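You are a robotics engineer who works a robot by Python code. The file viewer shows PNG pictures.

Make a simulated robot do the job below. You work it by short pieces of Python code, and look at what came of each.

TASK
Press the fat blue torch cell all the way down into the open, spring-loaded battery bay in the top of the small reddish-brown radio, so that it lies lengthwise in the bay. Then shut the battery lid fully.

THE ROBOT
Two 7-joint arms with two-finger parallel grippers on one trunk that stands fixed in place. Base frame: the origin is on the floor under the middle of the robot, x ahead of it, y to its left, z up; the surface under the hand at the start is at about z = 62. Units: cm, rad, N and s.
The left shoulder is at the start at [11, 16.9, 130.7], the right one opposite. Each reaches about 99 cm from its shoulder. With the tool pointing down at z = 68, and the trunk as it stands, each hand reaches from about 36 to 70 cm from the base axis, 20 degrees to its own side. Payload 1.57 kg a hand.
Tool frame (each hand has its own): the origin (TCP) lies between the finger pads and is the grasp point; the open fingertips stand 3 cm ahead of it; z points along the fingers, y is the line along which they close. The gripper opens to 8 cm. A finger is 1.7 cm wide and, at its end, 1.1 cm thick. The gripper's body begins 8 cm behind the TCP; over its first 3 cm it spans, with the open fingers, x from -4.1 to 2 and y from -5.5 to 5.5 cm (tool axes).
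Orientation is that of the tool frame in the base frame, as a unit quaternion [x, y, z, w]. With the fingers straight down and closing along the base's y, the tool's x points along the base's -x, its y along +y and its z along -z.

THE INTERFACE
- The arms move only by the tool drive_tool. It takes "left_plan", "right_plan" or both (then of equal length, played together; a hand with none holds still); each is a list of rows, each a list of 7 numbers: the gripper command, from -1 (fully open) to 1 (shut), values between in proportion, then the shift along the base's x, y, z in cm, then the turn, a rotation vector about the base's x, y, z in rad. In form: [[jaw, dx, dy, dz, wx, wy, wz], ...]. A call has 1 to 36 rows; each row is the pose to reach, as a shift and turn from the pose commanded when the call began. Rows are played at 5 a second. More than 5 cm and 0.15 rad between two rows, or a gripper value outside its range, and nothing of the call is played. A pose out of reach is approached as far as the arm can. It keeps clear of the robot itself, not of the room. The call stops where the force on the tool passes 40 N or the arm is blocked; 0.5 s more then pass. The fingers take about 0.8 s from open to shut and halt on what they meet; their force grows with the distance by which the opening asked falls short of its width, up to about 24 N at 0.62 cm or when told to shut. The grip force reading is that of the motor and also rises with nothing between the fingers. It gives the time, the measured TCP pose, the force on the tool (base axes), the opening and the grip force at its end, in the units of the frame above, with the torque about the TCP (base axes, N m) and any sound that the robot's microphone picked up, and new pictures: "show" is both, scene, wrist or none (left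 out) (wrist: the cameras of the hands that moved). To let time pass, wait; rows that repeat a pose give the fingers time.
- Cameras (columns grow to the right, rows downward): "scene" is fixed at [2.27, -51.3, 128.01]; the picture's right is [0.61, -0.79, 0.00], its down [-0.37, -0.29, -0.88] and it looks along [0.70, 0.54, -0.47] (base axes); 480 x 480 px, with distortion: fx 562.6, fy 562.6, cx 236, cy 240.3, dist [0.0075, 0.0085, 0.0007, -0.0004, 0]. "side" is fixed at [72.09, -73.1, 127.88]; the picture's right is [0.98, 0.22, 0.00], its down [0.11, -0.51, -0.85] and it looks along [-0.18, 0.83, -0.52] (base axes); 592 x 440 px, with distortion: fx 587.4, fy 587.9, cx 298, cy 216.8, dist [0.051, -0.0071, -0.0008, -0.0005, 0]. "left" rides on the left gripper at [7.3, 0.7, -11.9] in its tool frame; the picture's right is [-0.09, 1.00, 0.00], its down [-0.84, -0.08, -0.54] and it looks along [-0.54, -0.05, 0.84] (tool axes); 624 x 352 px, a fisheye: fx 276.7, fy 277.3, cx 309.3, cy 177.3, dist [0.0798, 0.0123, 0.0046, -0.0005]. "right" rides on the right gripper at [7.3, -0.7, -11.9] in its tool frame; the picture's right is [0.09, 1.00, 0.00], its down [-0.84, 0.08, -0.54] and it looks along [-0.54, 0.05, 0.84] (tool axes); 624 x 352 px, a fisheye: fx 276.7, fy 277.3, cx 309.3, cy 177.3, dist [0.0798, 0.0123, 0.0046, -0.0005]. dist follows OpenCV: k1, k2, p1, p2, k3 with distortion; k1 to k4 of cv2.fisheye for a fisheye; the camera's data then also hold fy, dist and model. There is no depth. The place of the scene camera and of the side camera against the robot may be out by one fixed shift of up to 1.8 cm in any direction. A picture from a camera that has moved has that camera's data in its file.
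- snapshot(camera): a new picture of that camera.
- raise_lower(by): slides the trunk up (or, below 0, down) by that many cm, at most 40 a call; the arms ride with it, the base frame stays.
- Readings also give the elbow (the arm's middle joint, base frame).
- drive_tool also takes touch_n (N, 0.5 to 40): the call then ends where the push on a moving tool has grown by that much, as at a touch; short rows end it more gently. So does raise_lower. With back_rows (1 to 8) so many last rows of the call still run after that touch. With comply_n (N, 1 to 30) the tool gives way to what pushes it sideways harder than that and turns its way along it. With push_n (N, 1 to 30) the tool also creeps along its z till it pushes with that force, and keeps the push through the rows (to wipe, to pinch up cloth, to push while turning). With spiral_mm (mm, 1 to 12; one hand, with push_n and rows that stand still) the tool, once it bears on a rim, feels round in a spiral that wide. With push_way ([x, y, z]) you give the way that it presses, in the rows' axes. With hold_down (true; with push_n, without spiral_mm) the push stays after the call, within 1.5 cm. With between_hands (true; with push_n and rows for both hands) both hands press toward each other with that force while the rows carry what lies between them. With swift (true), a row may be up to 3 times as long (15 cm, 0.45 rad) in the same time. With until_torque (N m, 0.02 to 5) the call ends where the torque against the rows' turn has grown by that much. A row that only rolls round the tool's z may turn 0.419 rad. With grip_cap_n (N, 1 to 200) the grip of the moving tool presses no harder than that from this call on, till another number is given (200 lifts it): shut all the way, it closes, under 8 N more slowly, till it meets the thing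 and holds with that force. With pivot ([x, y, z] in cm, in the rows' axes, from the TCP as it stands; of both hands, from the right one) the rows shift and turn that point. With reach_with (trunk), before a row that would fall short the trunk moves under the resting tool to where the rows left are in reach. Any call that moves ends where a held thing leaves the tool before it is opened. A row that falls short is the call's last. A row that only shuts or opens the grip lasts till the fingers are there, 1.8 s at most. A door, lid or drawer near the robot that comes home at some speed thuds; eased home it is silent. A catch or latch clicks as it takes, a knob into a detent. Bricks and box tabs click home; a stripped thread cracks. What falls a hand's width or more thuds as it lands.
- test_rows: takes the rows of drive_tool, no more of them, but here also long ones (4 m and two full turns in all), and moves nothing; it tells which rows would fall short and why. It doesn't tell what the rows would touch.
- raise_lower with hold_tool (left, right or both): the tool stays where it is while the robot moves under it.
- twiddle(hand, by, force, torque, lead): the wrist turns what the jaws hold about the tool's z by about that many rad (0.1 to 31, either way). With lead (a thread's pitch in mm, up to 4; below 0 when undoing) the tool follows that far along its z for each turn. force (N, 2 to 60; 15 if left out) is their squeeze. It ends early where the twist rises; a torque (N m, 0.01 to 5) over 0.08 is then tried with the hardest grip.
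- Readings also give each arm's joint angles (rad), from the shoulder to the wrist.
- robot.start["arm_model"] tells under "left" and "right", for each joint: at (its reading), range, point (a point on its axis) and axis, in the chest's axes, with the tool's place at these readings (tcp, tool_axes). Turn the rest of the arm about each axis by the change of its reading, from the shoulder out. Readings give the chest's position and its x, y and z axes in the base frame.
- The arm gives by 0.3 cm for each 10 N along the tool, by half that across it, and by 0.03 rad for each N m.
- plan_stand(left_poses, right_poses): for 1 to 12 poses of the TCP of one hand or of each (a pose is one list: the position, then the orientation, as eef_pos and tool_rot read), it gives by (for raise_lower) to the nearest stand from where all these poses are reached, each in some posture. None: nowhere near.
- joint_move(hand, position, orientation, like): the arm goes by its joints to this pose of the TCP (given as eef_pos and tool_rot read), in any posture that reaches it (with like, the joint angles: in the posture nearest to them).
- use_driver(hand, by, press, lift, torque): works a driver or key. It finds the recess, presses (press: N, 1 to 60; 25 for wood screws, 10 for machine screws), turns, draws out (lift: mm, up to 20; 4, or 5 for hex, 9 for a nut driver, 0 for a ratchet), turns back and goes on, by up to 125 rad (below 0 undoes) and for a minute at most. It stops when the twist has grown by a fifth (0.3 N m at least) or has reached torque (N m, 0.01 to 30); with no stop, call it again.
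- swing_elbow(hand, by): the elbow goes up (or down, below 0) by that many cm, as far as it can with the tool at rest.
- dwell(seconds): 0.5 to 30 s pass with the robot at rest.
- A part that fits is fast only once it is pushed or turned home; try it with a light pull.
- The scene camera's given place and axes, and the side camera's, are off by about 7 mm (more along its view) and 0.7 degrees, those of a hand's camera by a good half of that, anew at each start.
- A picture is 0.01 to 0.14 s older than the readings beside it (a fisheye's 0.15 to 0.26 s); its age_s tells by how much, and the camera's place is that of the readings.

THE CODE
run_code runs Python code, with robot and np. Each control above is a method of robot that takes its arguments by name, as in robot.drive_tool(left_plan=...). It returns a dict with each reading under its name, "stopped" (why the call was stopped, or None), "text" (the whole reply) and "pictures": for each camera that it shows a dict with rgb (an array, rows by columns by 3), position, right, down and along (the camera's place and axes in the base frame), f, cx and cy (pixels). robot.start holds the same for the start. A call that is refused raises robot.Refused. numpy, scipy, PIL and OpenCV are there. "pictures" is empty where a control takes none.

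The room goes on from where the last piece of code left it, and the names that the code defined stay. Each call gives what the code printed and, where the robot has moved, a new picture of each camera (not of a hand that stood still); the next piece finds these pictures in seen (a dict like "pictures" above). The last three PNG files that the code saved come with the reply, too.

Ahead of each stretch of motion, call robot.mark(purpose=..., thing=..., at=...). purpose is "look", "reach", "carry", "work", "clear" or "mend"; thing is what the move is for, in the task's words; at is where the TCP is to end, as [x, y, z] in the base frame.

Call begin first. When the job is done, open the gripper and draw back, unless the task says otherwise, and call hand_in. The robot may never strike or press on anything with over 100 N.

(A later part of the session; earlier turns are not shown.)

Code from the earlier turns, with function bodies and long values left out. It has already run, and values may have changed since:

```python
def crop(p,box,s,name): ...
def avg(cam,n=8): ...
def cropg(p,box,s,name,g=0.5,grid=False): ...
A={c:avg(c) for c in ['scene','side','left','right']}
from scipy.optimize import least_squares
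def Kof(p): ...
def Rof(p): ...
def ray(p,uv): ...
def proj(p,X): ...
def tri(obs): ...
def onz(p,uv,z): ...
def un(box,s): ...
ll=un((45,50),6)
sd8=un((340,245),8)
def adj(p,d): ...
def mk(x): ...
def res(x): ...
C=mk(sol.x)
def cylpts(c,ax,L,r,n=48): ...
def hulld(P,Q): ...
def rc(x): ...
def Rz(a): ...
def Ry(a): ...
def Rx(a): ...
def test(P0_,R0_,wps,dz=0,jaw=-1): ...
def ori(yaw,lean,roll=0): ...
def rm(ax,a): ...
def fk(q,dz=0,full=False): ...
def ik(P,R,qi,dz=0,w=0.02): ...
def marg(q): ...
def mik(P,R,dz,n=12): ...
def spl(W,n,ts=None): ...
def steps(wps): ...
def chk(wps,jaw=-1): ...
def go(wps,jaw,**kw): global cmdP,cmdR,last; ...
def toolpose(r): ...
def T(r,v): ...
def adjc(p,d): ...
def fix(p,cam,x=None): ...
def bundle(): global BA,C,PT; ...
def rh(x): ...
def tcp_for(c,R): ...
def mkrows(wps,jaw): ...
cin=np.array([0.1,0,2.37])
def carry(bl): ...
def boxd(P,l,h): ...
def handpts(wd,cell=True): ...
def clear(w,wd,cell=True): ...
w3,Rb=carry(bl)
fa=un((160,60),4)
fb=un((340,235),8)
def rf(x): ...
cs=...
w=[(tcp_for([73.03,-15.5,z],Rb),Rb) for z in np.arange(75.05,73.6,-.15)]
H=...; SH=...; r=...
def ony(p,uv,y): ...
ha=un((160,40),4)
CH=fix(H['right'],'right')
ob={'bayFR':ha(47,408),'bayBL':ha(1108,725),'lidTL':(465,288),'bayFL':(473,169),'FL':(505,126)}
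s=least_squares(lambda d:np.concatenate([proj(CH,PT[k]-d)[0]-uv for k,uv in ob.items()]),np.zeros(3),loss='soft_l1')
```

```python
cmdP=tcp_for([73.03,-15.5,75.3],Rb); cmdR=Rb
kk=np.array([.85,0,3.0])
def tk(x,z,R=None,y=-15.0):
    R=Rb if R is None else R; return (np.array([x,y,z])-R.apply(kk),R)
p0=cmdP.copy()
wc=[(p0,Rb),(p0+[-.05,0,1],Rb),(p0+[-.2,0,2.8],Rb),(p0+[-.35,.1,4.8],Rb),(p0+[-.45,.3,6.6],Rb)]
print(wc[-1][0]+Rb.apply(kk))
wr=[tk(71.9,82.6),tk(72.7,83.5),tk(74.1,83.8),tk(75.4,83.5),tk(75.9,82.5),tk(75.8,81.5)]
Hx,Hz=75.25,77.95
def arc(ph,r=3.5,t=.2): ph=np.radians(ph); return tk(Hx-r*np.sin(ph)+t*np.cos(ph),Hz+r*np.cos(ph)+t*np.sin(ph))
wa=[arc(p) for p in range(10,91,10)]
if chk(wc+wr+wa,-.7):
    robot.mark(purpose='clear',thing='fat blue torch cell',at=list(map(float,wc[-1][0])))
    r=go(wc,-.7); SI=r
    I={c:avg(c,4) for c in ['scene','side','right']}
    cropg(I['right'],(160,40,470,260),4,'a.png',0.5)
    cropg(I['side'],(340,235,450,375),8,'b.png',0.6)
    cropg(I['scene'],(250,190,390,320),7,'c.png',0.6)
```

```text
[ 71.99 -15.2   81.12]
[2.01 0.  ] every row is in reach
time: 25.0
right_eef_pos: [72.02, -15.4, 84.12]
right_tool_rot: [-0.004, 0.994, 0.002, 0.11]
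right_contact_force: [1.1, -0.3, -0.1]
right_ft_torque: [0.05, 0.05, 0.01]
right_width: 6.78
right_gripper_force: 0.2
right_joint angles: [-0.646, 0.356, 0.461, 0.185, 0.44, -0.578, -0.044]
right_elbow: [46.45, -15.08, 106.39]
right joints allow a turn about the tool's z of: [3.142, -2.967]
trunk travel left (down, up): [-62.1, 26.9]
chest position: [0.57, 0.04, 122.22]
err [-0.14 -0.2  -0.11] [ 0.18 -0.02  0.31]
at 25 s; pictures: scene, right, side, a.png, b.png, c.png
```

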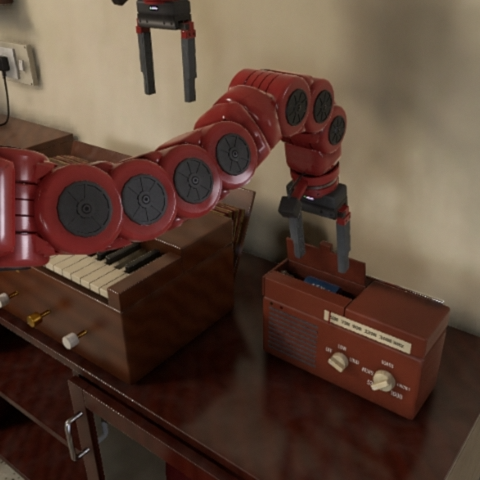

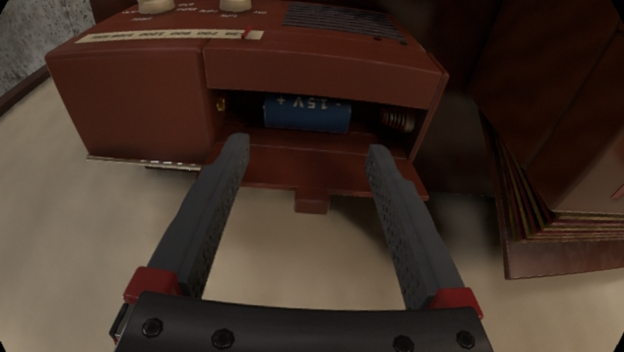

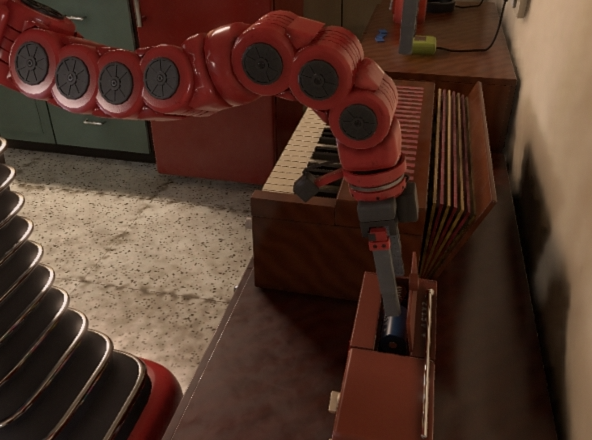

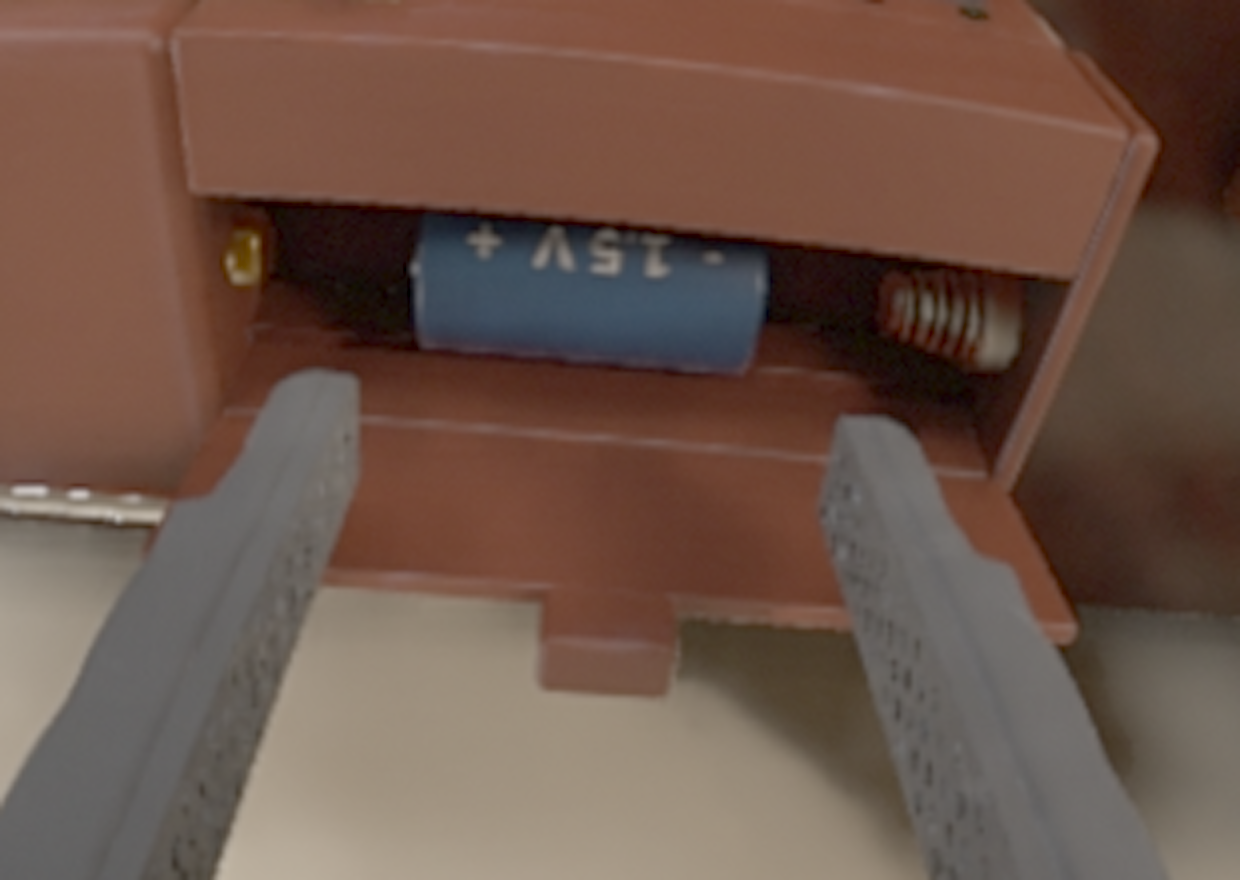

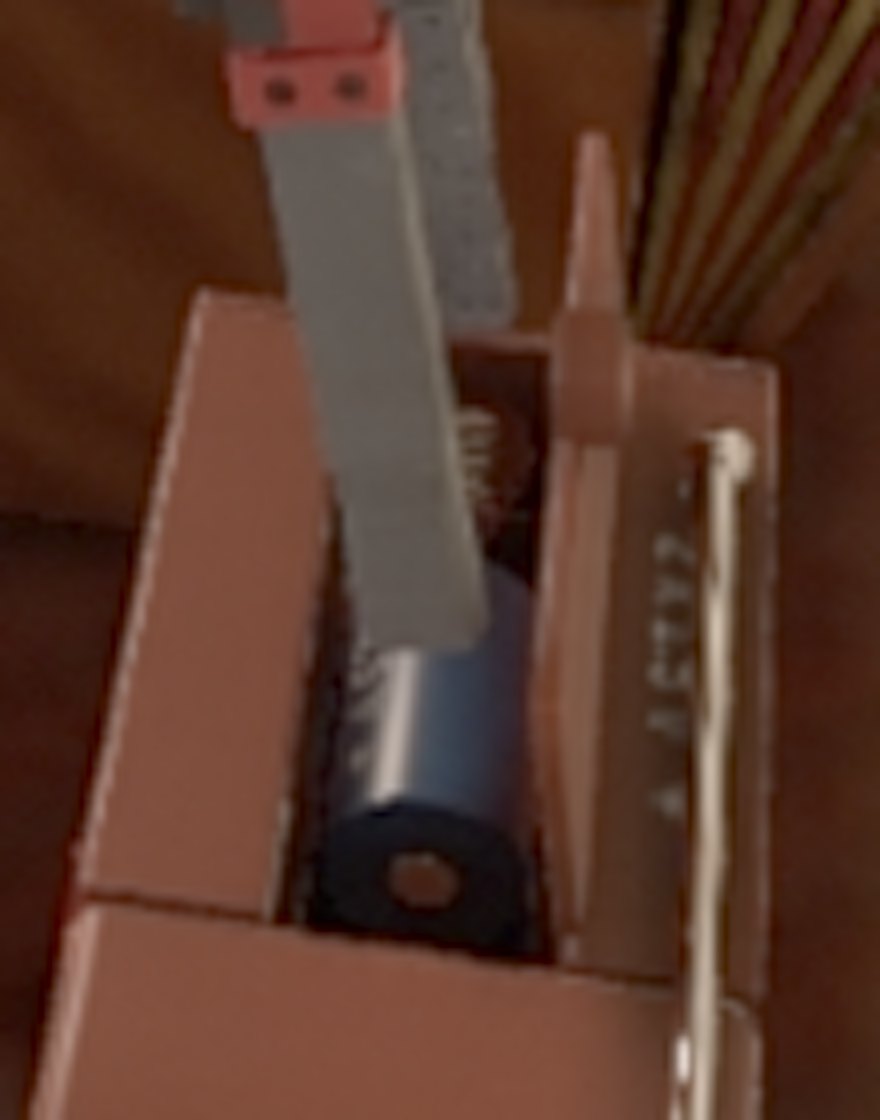

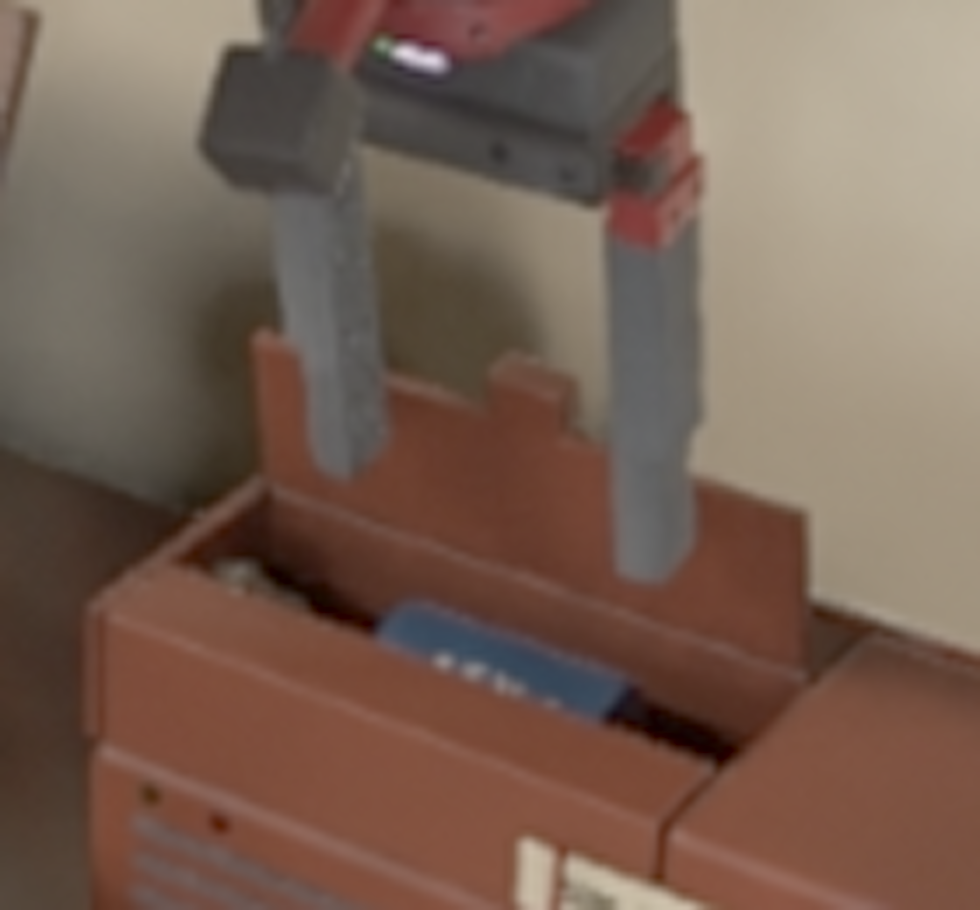

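```python
print('nub',tri([(C['side'],fb(423,880)),(fix(I['right'],'right'),ha(414,262))]))
wr=[tk(72.0,82.6),tk(72.8,83.6),tk(74.2,83.9),tk(75.5,83.6),tk(75.95,82.5),tk(75.8,81.4)]
if chk(wr,-.7):
    robot.mark(purpose='reach',thing='battery lid',at=list(map(float,wr[-1][0])))
    r=go(wr,-.7); SJ=r; print('K',T(r,kk))
    J={c:avg(c,4) for c in ['scene','side','right']}
    cropg(J['right'],(160,40,470,260),4,'a.png',0.5)
    cropg(J['side'],(340,235,450,375),8,'b.png',0.6)
    cropg(J['scene'],(250,190,390,320),7,'c.png',0.6)
```

```text
nub (array([ 73.2 , -18.73,  75.79]), array([0.14, 0.14]))
[1.49 0.  ] every row is in reach
time: 26.7
right_eef_pos: [75.73, -15.04, 84.59]
right_tool_rot: [-0.004, 0.994, 0.002, 0.109]
right_contact_force: [1.0, -0.2, -0.8]
right_ft_torque: [0.01, 0.03, -0.02]
right_width: 6.78
right_gripper_force: 0.1
right_joint angles: [-0.487, 0.459, 0.314, 0.077, 0.143, -0.501, -0.12]
right_elbow: [50.45, -12.98, 110.31]
right joints allow a turn about the tool's z of: [3.142, -2.967]
trunk travel left (down, up): [-62.1, 26.9]
chest position: [0.59, 0.04, 122.22]
err [-0.24 -0.04  0.08] [0.18 0.09 0.31]
K [ 75.55 -15.03  81.48]
at 27 s; pictures: scene, right, side, a.png, b.png, c.png
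```

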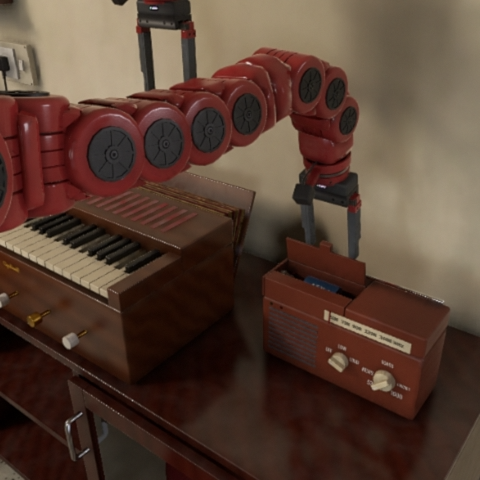

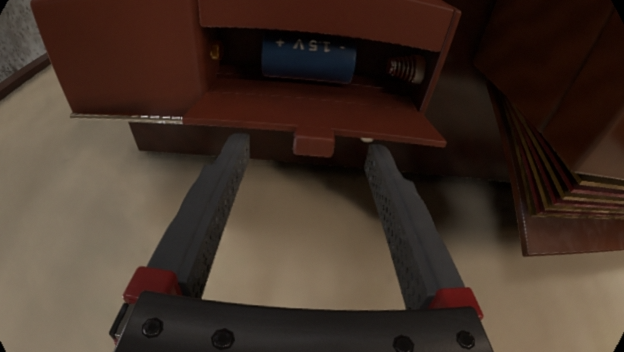

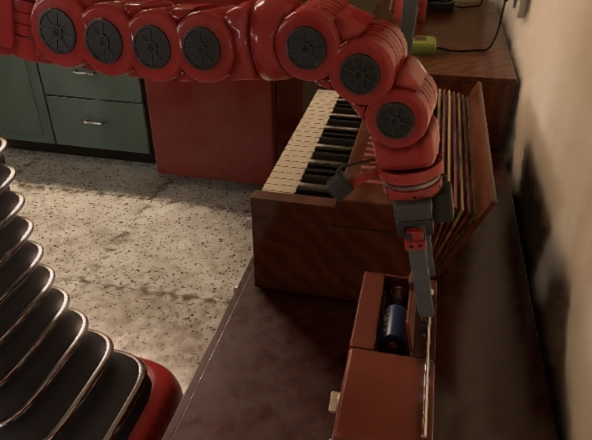

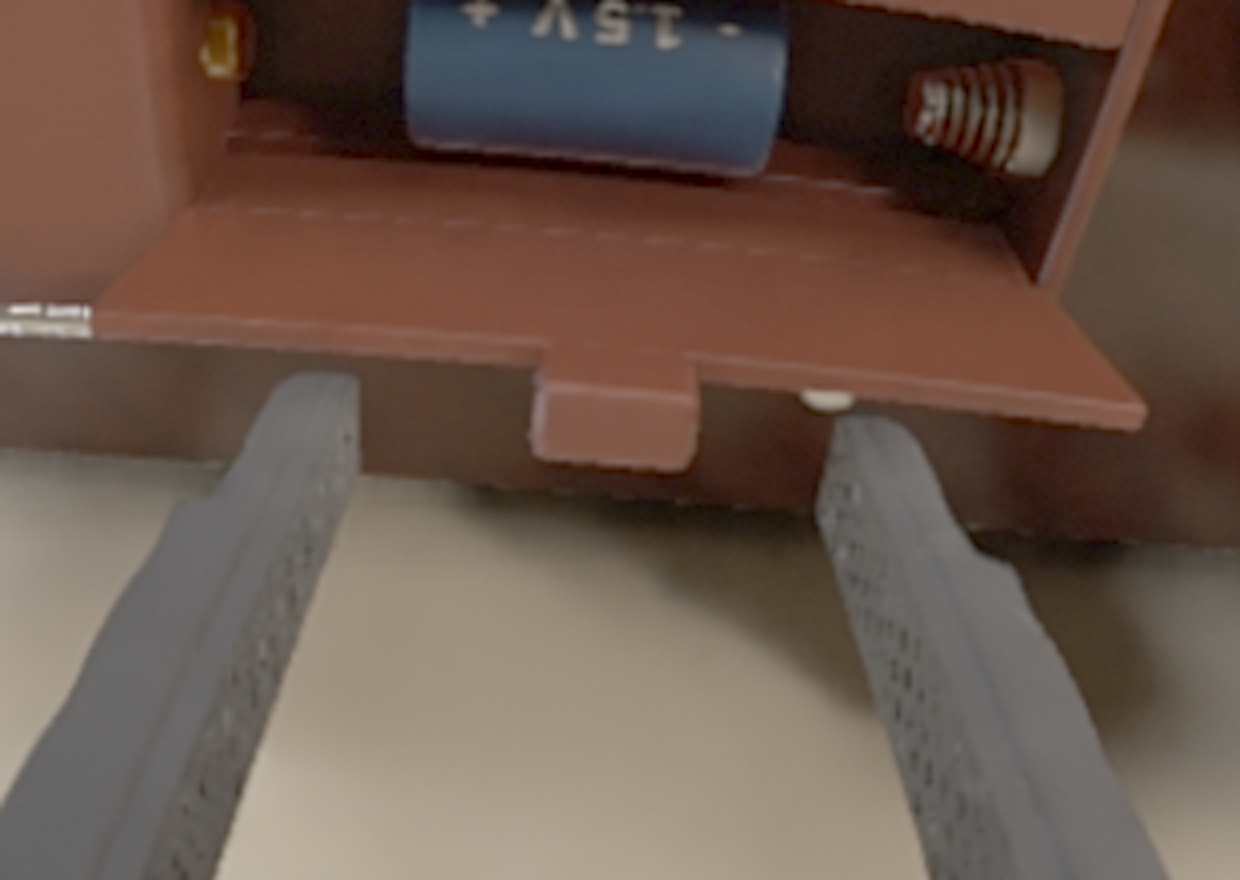

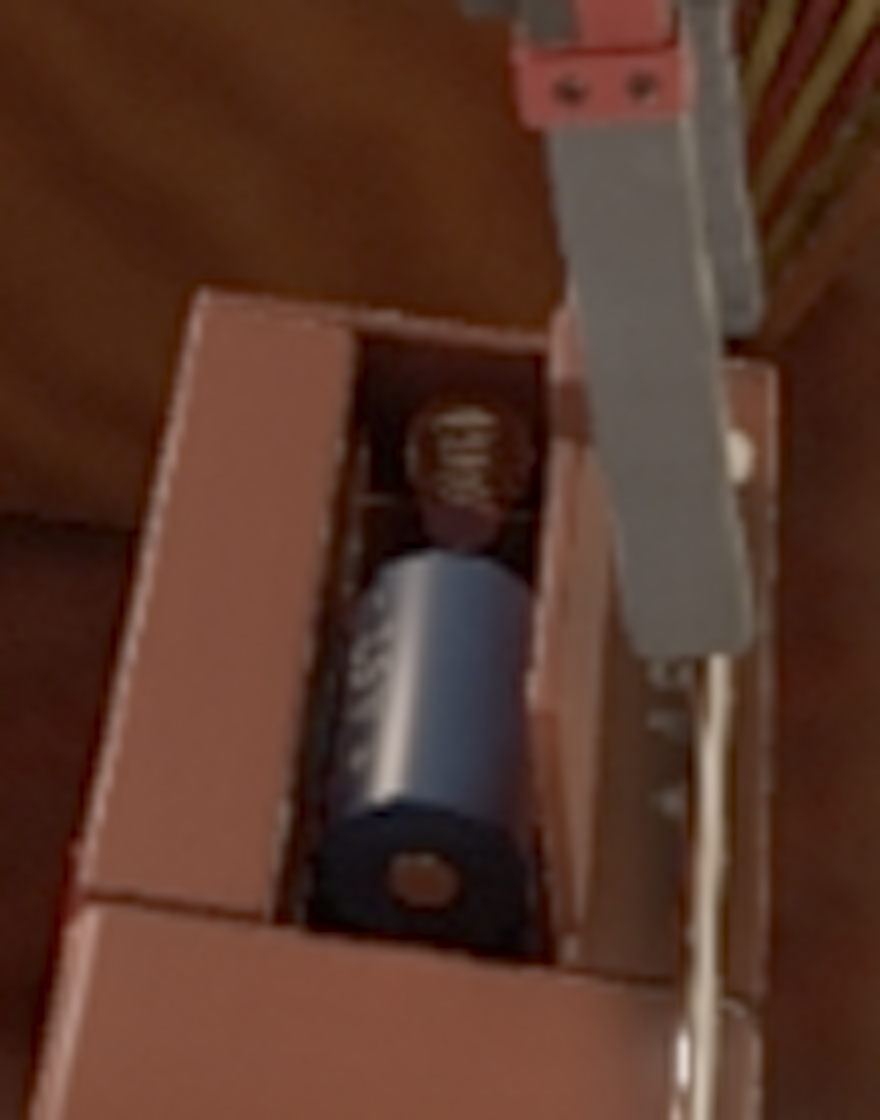

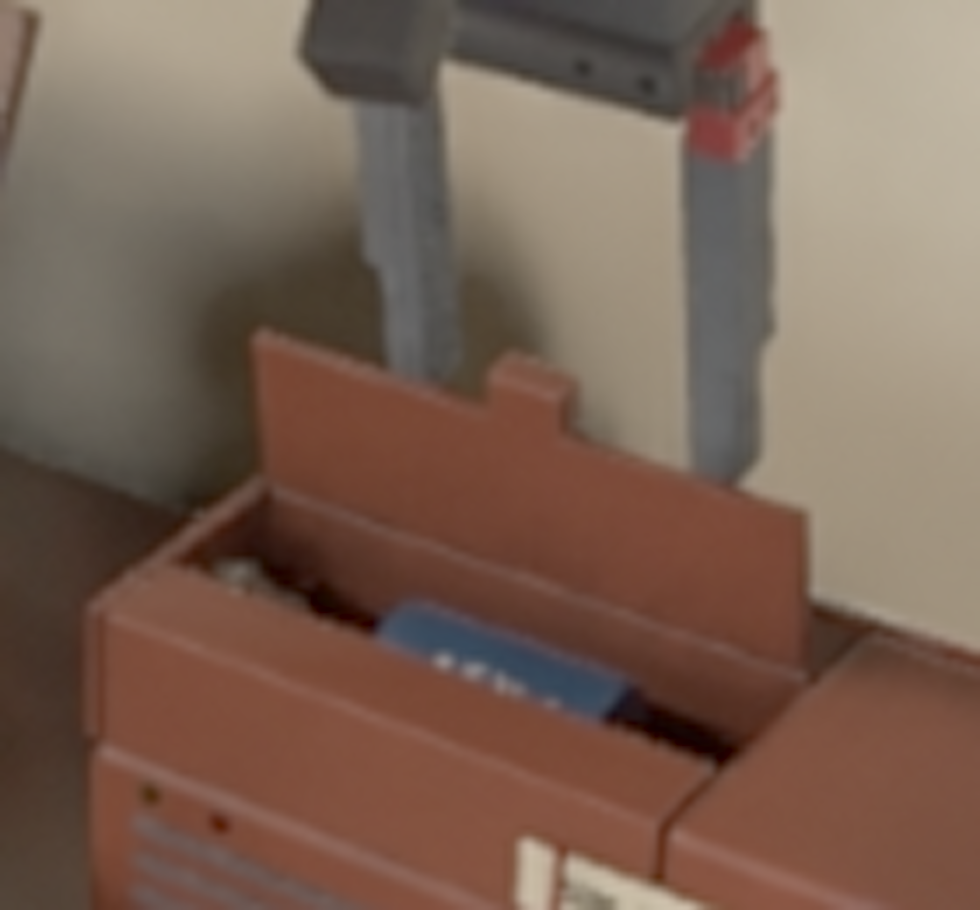

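```python
Hx,Hz=75.35,77.85
wa=[tk(75.35,81.4)]+[arc(p,3.55) for p in (10,19,28,37,46,55,63,70,76,81,85)]+[tk(71.8,z) for z in (78.15,78.0,77.85,77.7,77.55,77.4,77.25,77.1)]
if chk(wa,-.7):
    robot.mark(purpose='work',thing='battery lid',at=list(map(float,tk(71.8,77.9)[0])))
    r=go(wa,-.7,touch_n=8); SK=r; print('K',T(r,kk))
    K={c:avg(c,4) for c in ['scene','side','right']}
    cropg(K['right'],(150,30,490,250),4,'a.png',0.5)
    cropg(K['side'],(340,235,450,375),8,'b.png',0.6)
    cropg(K['scene'],(250,210,390,320),8,'c.png',0.6)
```

```text
[0.56 0.  ] every row is in reach
time: 30.5
right_eef_pos: [71.85, -15.28, 81.44]
right_tool_rot: [-0.003, 0.994, -0.001, 0.109]
right_contact_force: [0.8, 0.3, 1.3]
right_ft_torque: [-0.05, 0.03, 0.0]
right_width: 6.81
right_gripper_force: 0.2
right_joint angles: [-0.7, 0.356, 0.473, 0.152, 0.436, -0.539, -0.07]
right_elbow: [46.51, -14.11, 105.49]
right joints allow a turn about the tool's z of: [3.142, -2.967]
trunk travel left (down, up): [-62.1, 26.9]
chest position: [0.57, 0.04, 122.23]
heard: thud
stopped in row 16 (right hand): the force on the tool changed by as much as was asked; the commanded pose now lies on the row's line, as far along as the tool got
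err [-0.12 -0.28  1.23] [-0.15  0.09  0.16]
K [ 71.67 -15.29  78.33]
at 31 s; pictures: scene, right, side, a.png, b.png, c.png
```

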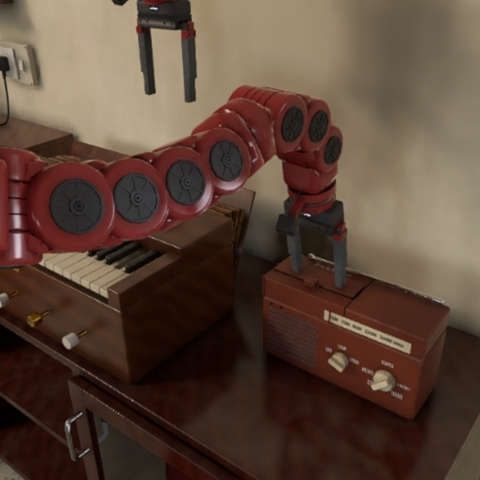

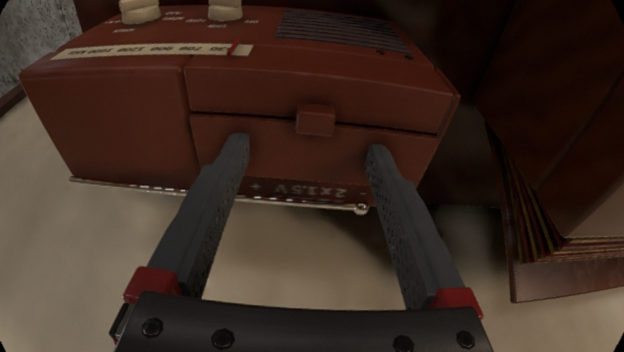

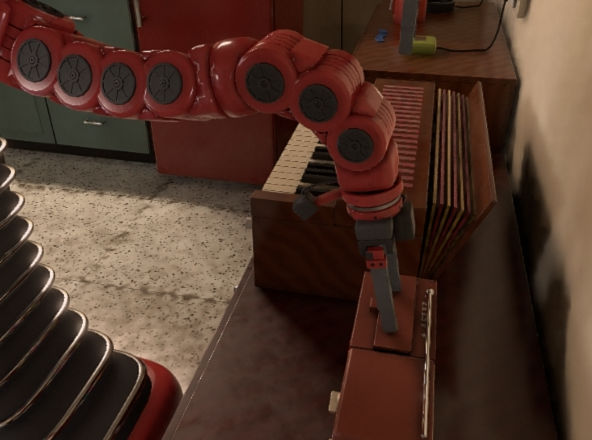

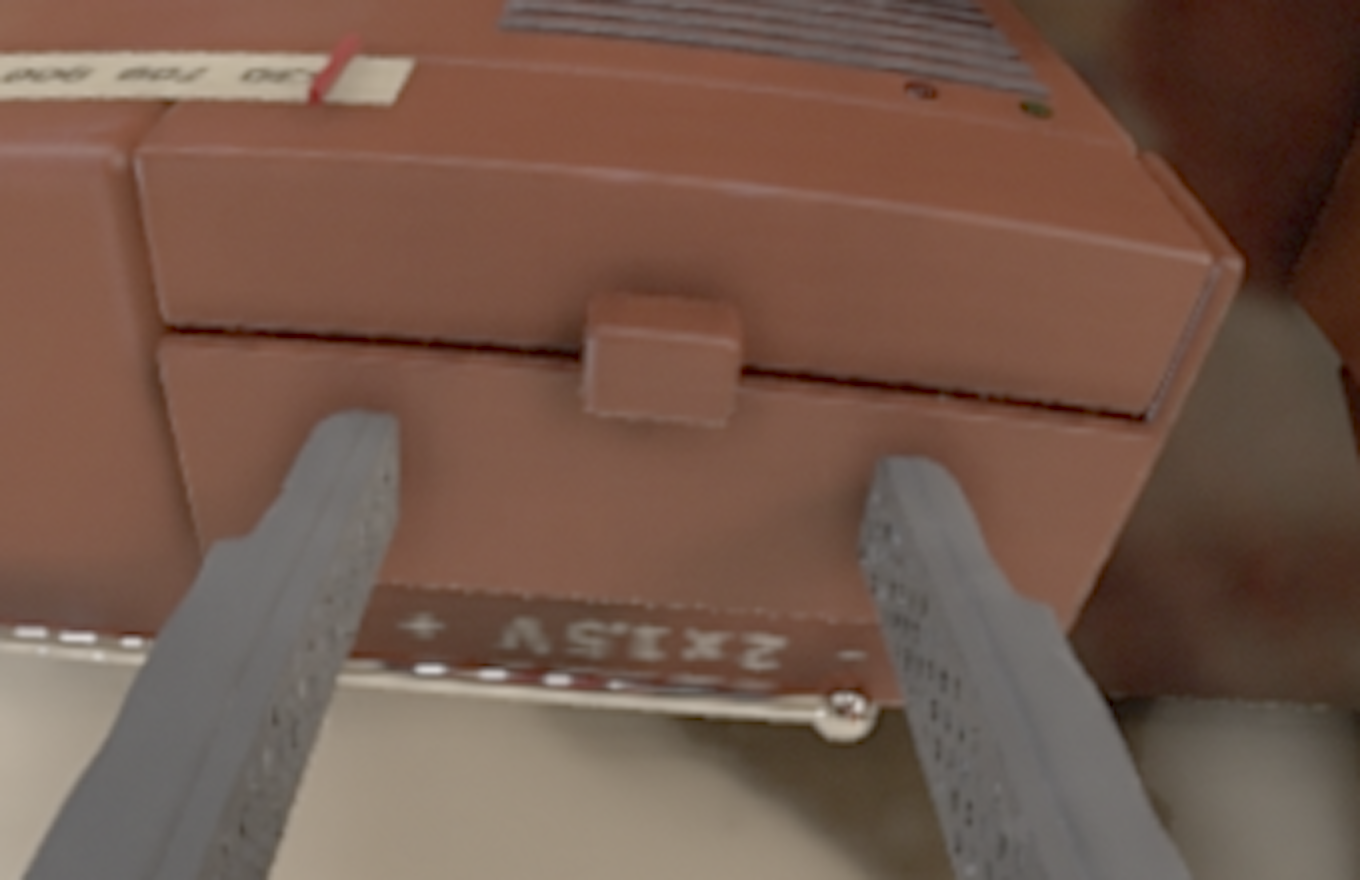

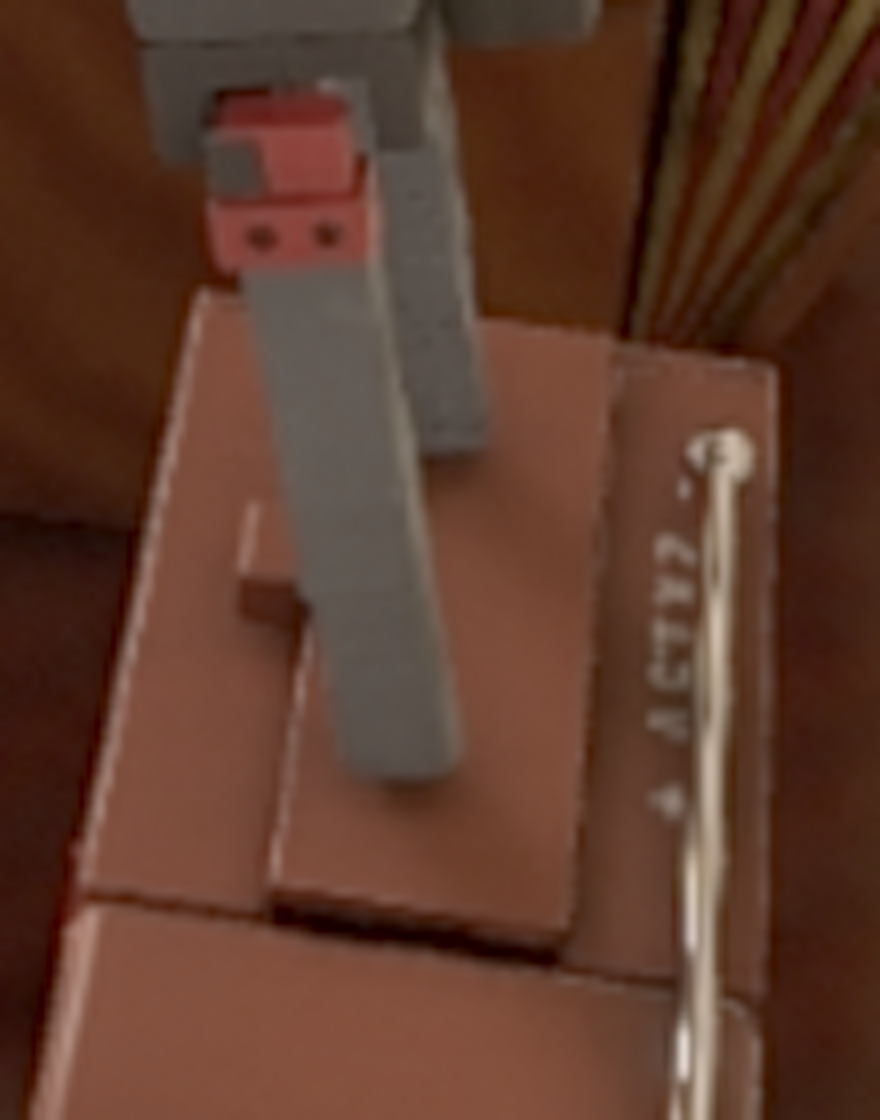

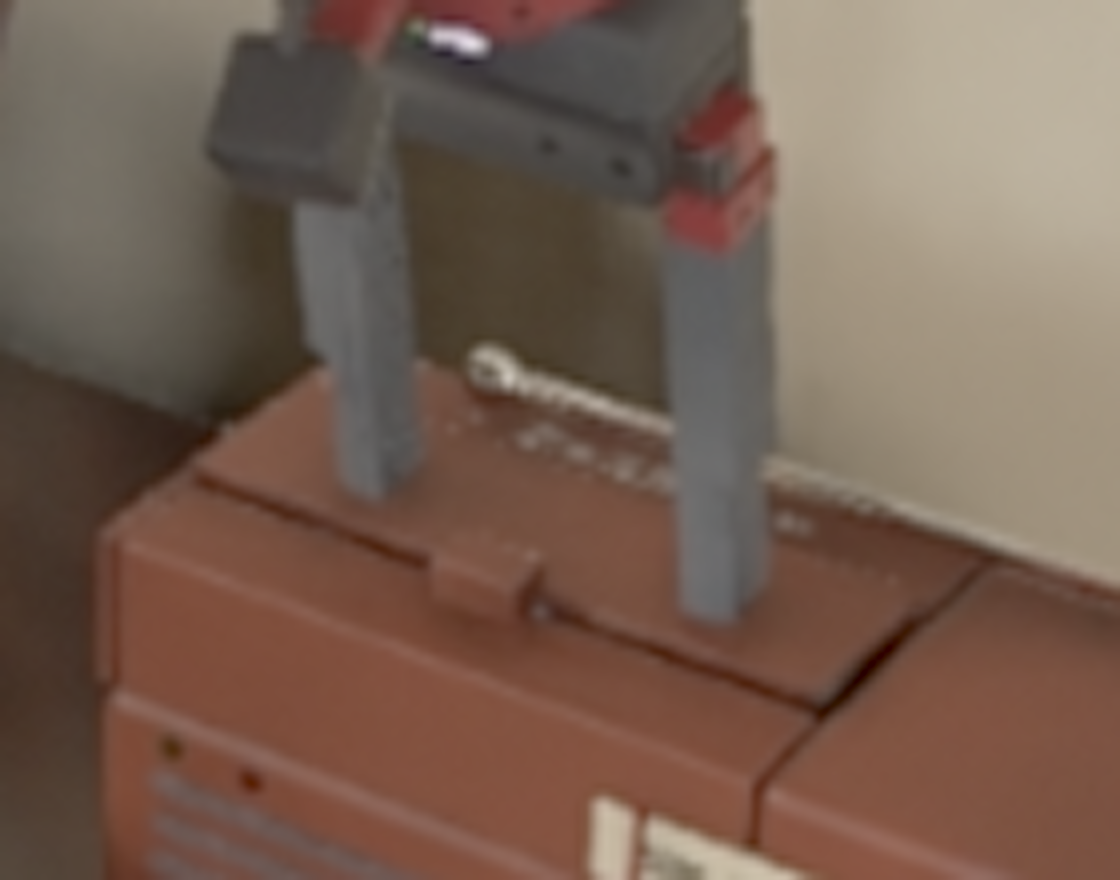

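```python
ka=un((150,30),4); kc=un((250,210),8); CK=fix(K['right'],'right')
print('lid front',ony(C['side'],fb(272,885),-21.95),'lid back',ony(C['side'],fb(570,928),-21.95))
print('lid underside',ony(C['side'],fb(275,904),-21.95),ony(C['side'],fb(556,947),-21.95))
print('top seam',ony(C['side'],fb(85,893),-22.1),ony(C['side'],fb(272,920),-22.1),ony(C['side'],fb(560,966),-22.1),ony(C['side'],fb(760,997),-22.1))
print(tri([(C['side'],fb(272,885)),(C['scene'],kc(822,698)),(CK,ka(160,347))]),tri([(C['side'],fb(570,928)),(C['scene'],kc(918,603))]))
```

```text
lid front [ 70.9  -21.95  78.15] lid back [ 75.24 -21.95  78.23]
lid underside [ 70.97 -21.95  77.79] [ 75.08 -21.95  77.82]
top seam [ 68.16 -22.1   77.55] [ 70.95 -22.1   77.6 ] [ 75.17 -22.1   77.6 ] [ 78.03 -22.1   77.62]
(array([ 71.  , -21.89,  78.01]), array([0.12, 0.16, 0.13])) (array([ 75.22, -21.93,  78.04]), array([0.13, 0.13]))
at 31 s; pictures: none, as the robot has not moved
```

```python
cmdP=tk(71.8,78.25)[0]; cmdR=Rb; p0=cmdP.copy()
w=[(p0+d,Rb) for d in np.array([[-.05,0,1],[-.4,-.1,3.2],[-1.1,-.5,6],[-1.8,-1.1,8.6],[-2.2,-1.5,10]])]
if chk(w,-1):
    robot.mark(purpose='clear',thing='battery lid',at=list(map(float,w[-1][0])))
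    r=go(w,[-.7,-.7,-1,-1,-1])
    L={c:avg(c,4) for c in ['scene','side','right']}
    cropg(L['right'],(60,0,480,200),3,'a.png',0.5)
    cropg(L['side'],(340,235,450,375),8,'b.png',0.6)
    both=np.hstack([A['scene']['rgbf'][225:430,250:460],L['scene']['rgbf'][225:430,250:460]])
    cropg({'rgb':both},(0,0,420,205),3.5,'c.png',0.7)
```

```text
[2.91 0.  ] every row is in reach
time: 32.0
right_eef_pos: [69.62, -16.66, 91.26]
right_tool_rot: [-0.003, 0.994, 0.0, 0.109]
right_contact_force: [0.7, 0.3, 0.3]
right_ft_torque: [0.03, 0.03, -0.01]
right_width: 7.98
right_gripper_force: 0.1
right_joint angles: [-0.688, 0.347, 0.565, 0.246, 0.609, -0.663, 0.005]
right_elbow: [45.08, -17.03, 109.34]
right joints allow a turn about the tool's z of: [3.142, -2.967]
trunk travel left (down, up): [-62.1, 26.9]
chest position: [0.38, -0.0, 122.26]
err [-0.15 -0.16 -0.1 ] [-0.04  0.09  0.17]
at 32 s; pictures: scene, right, side, a.png, b.png, c.png
```

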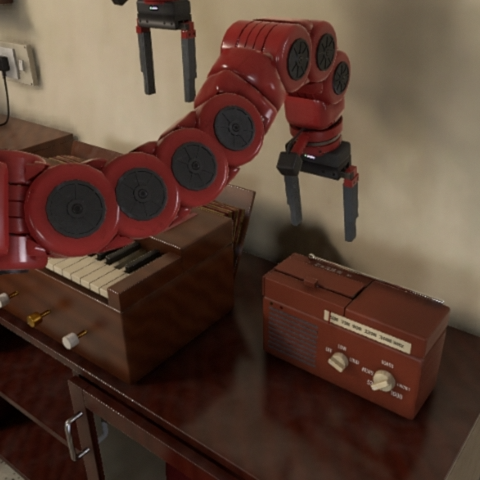

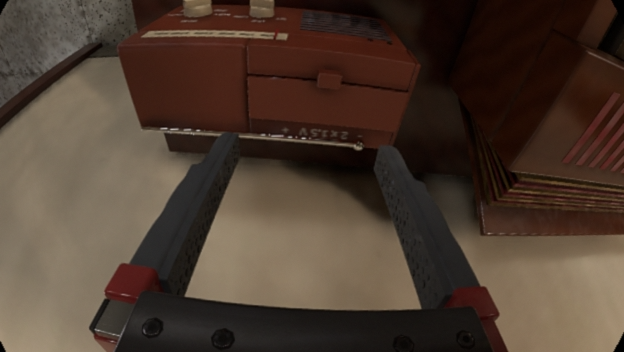

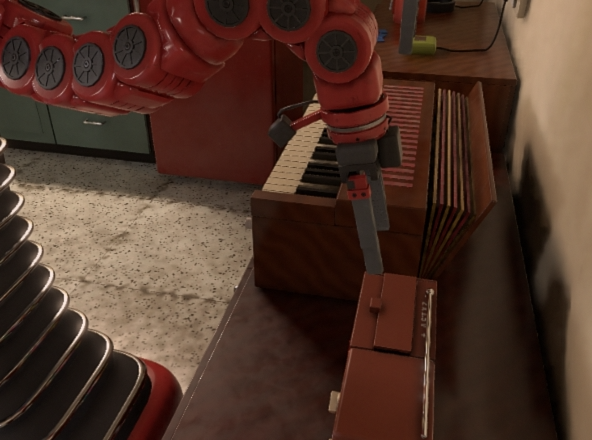

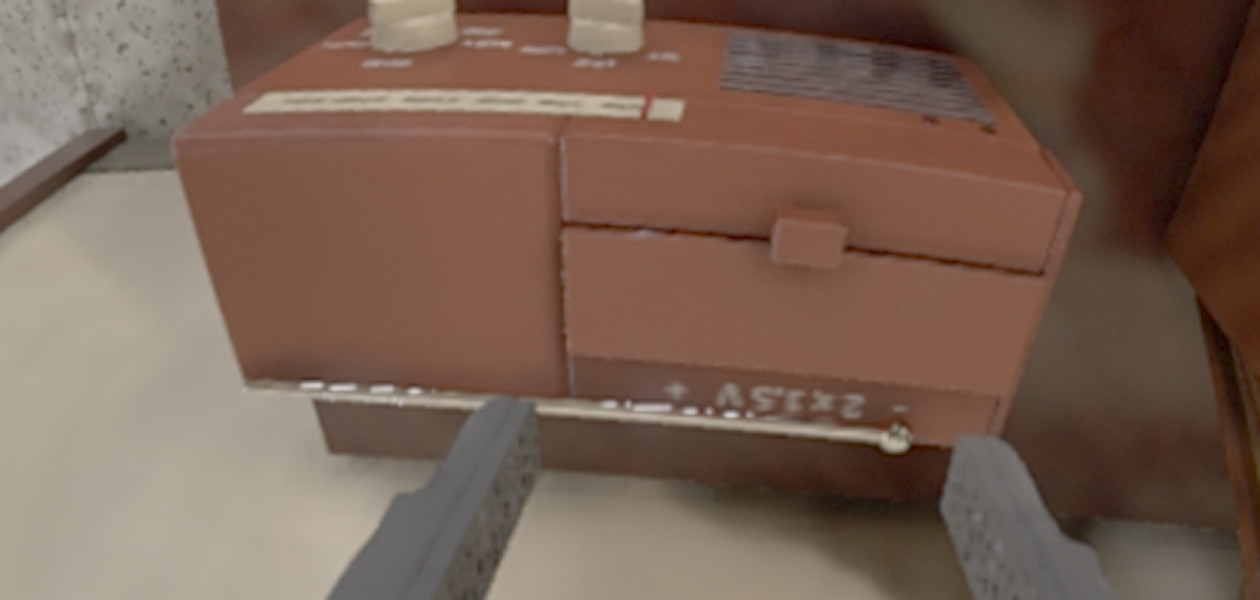

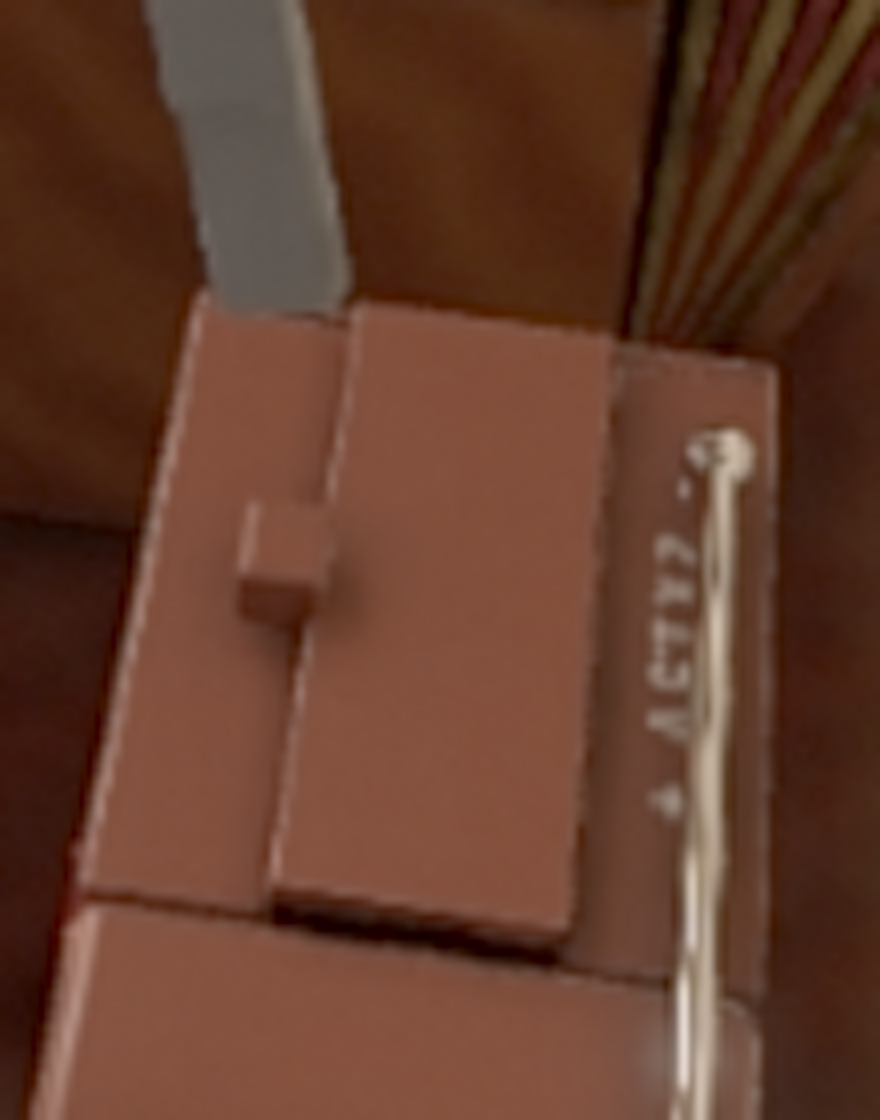

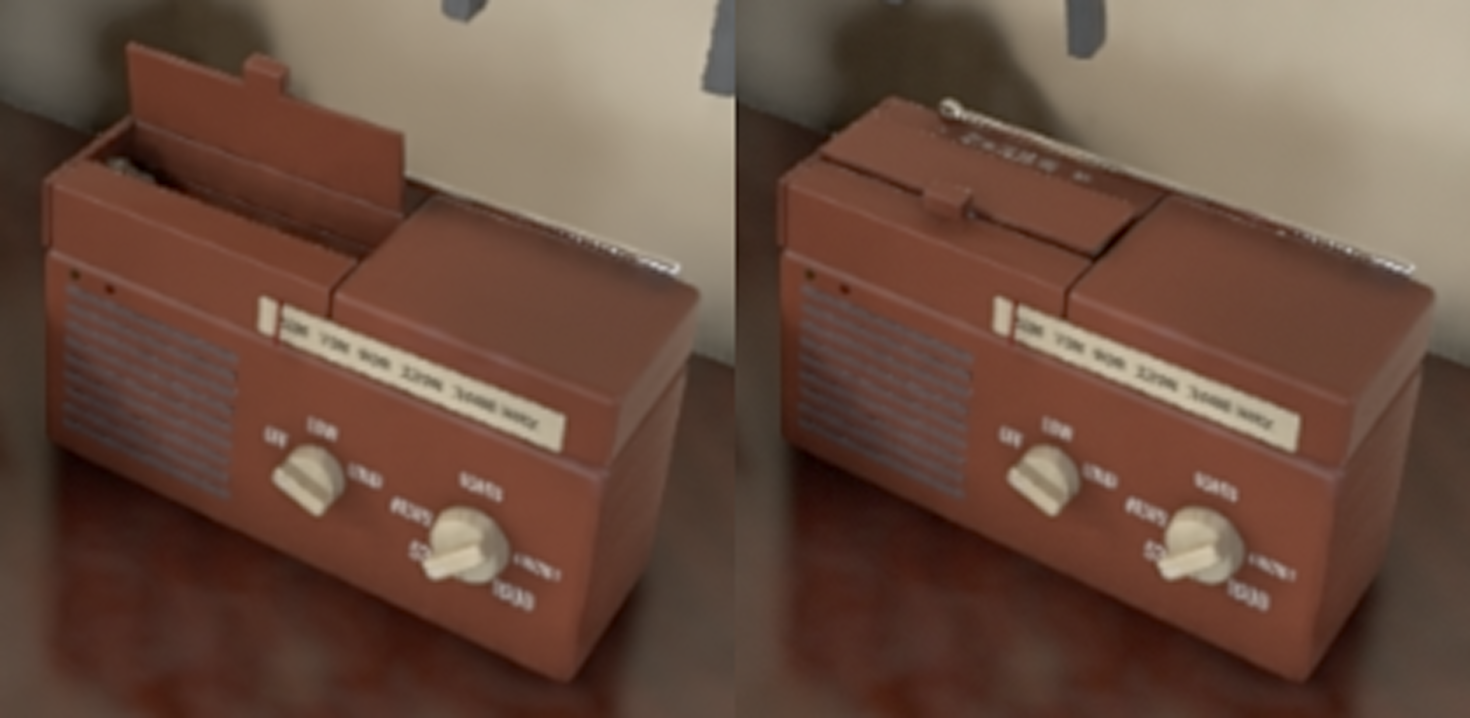

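Request:
hand_in()

```text
Handed in.
```

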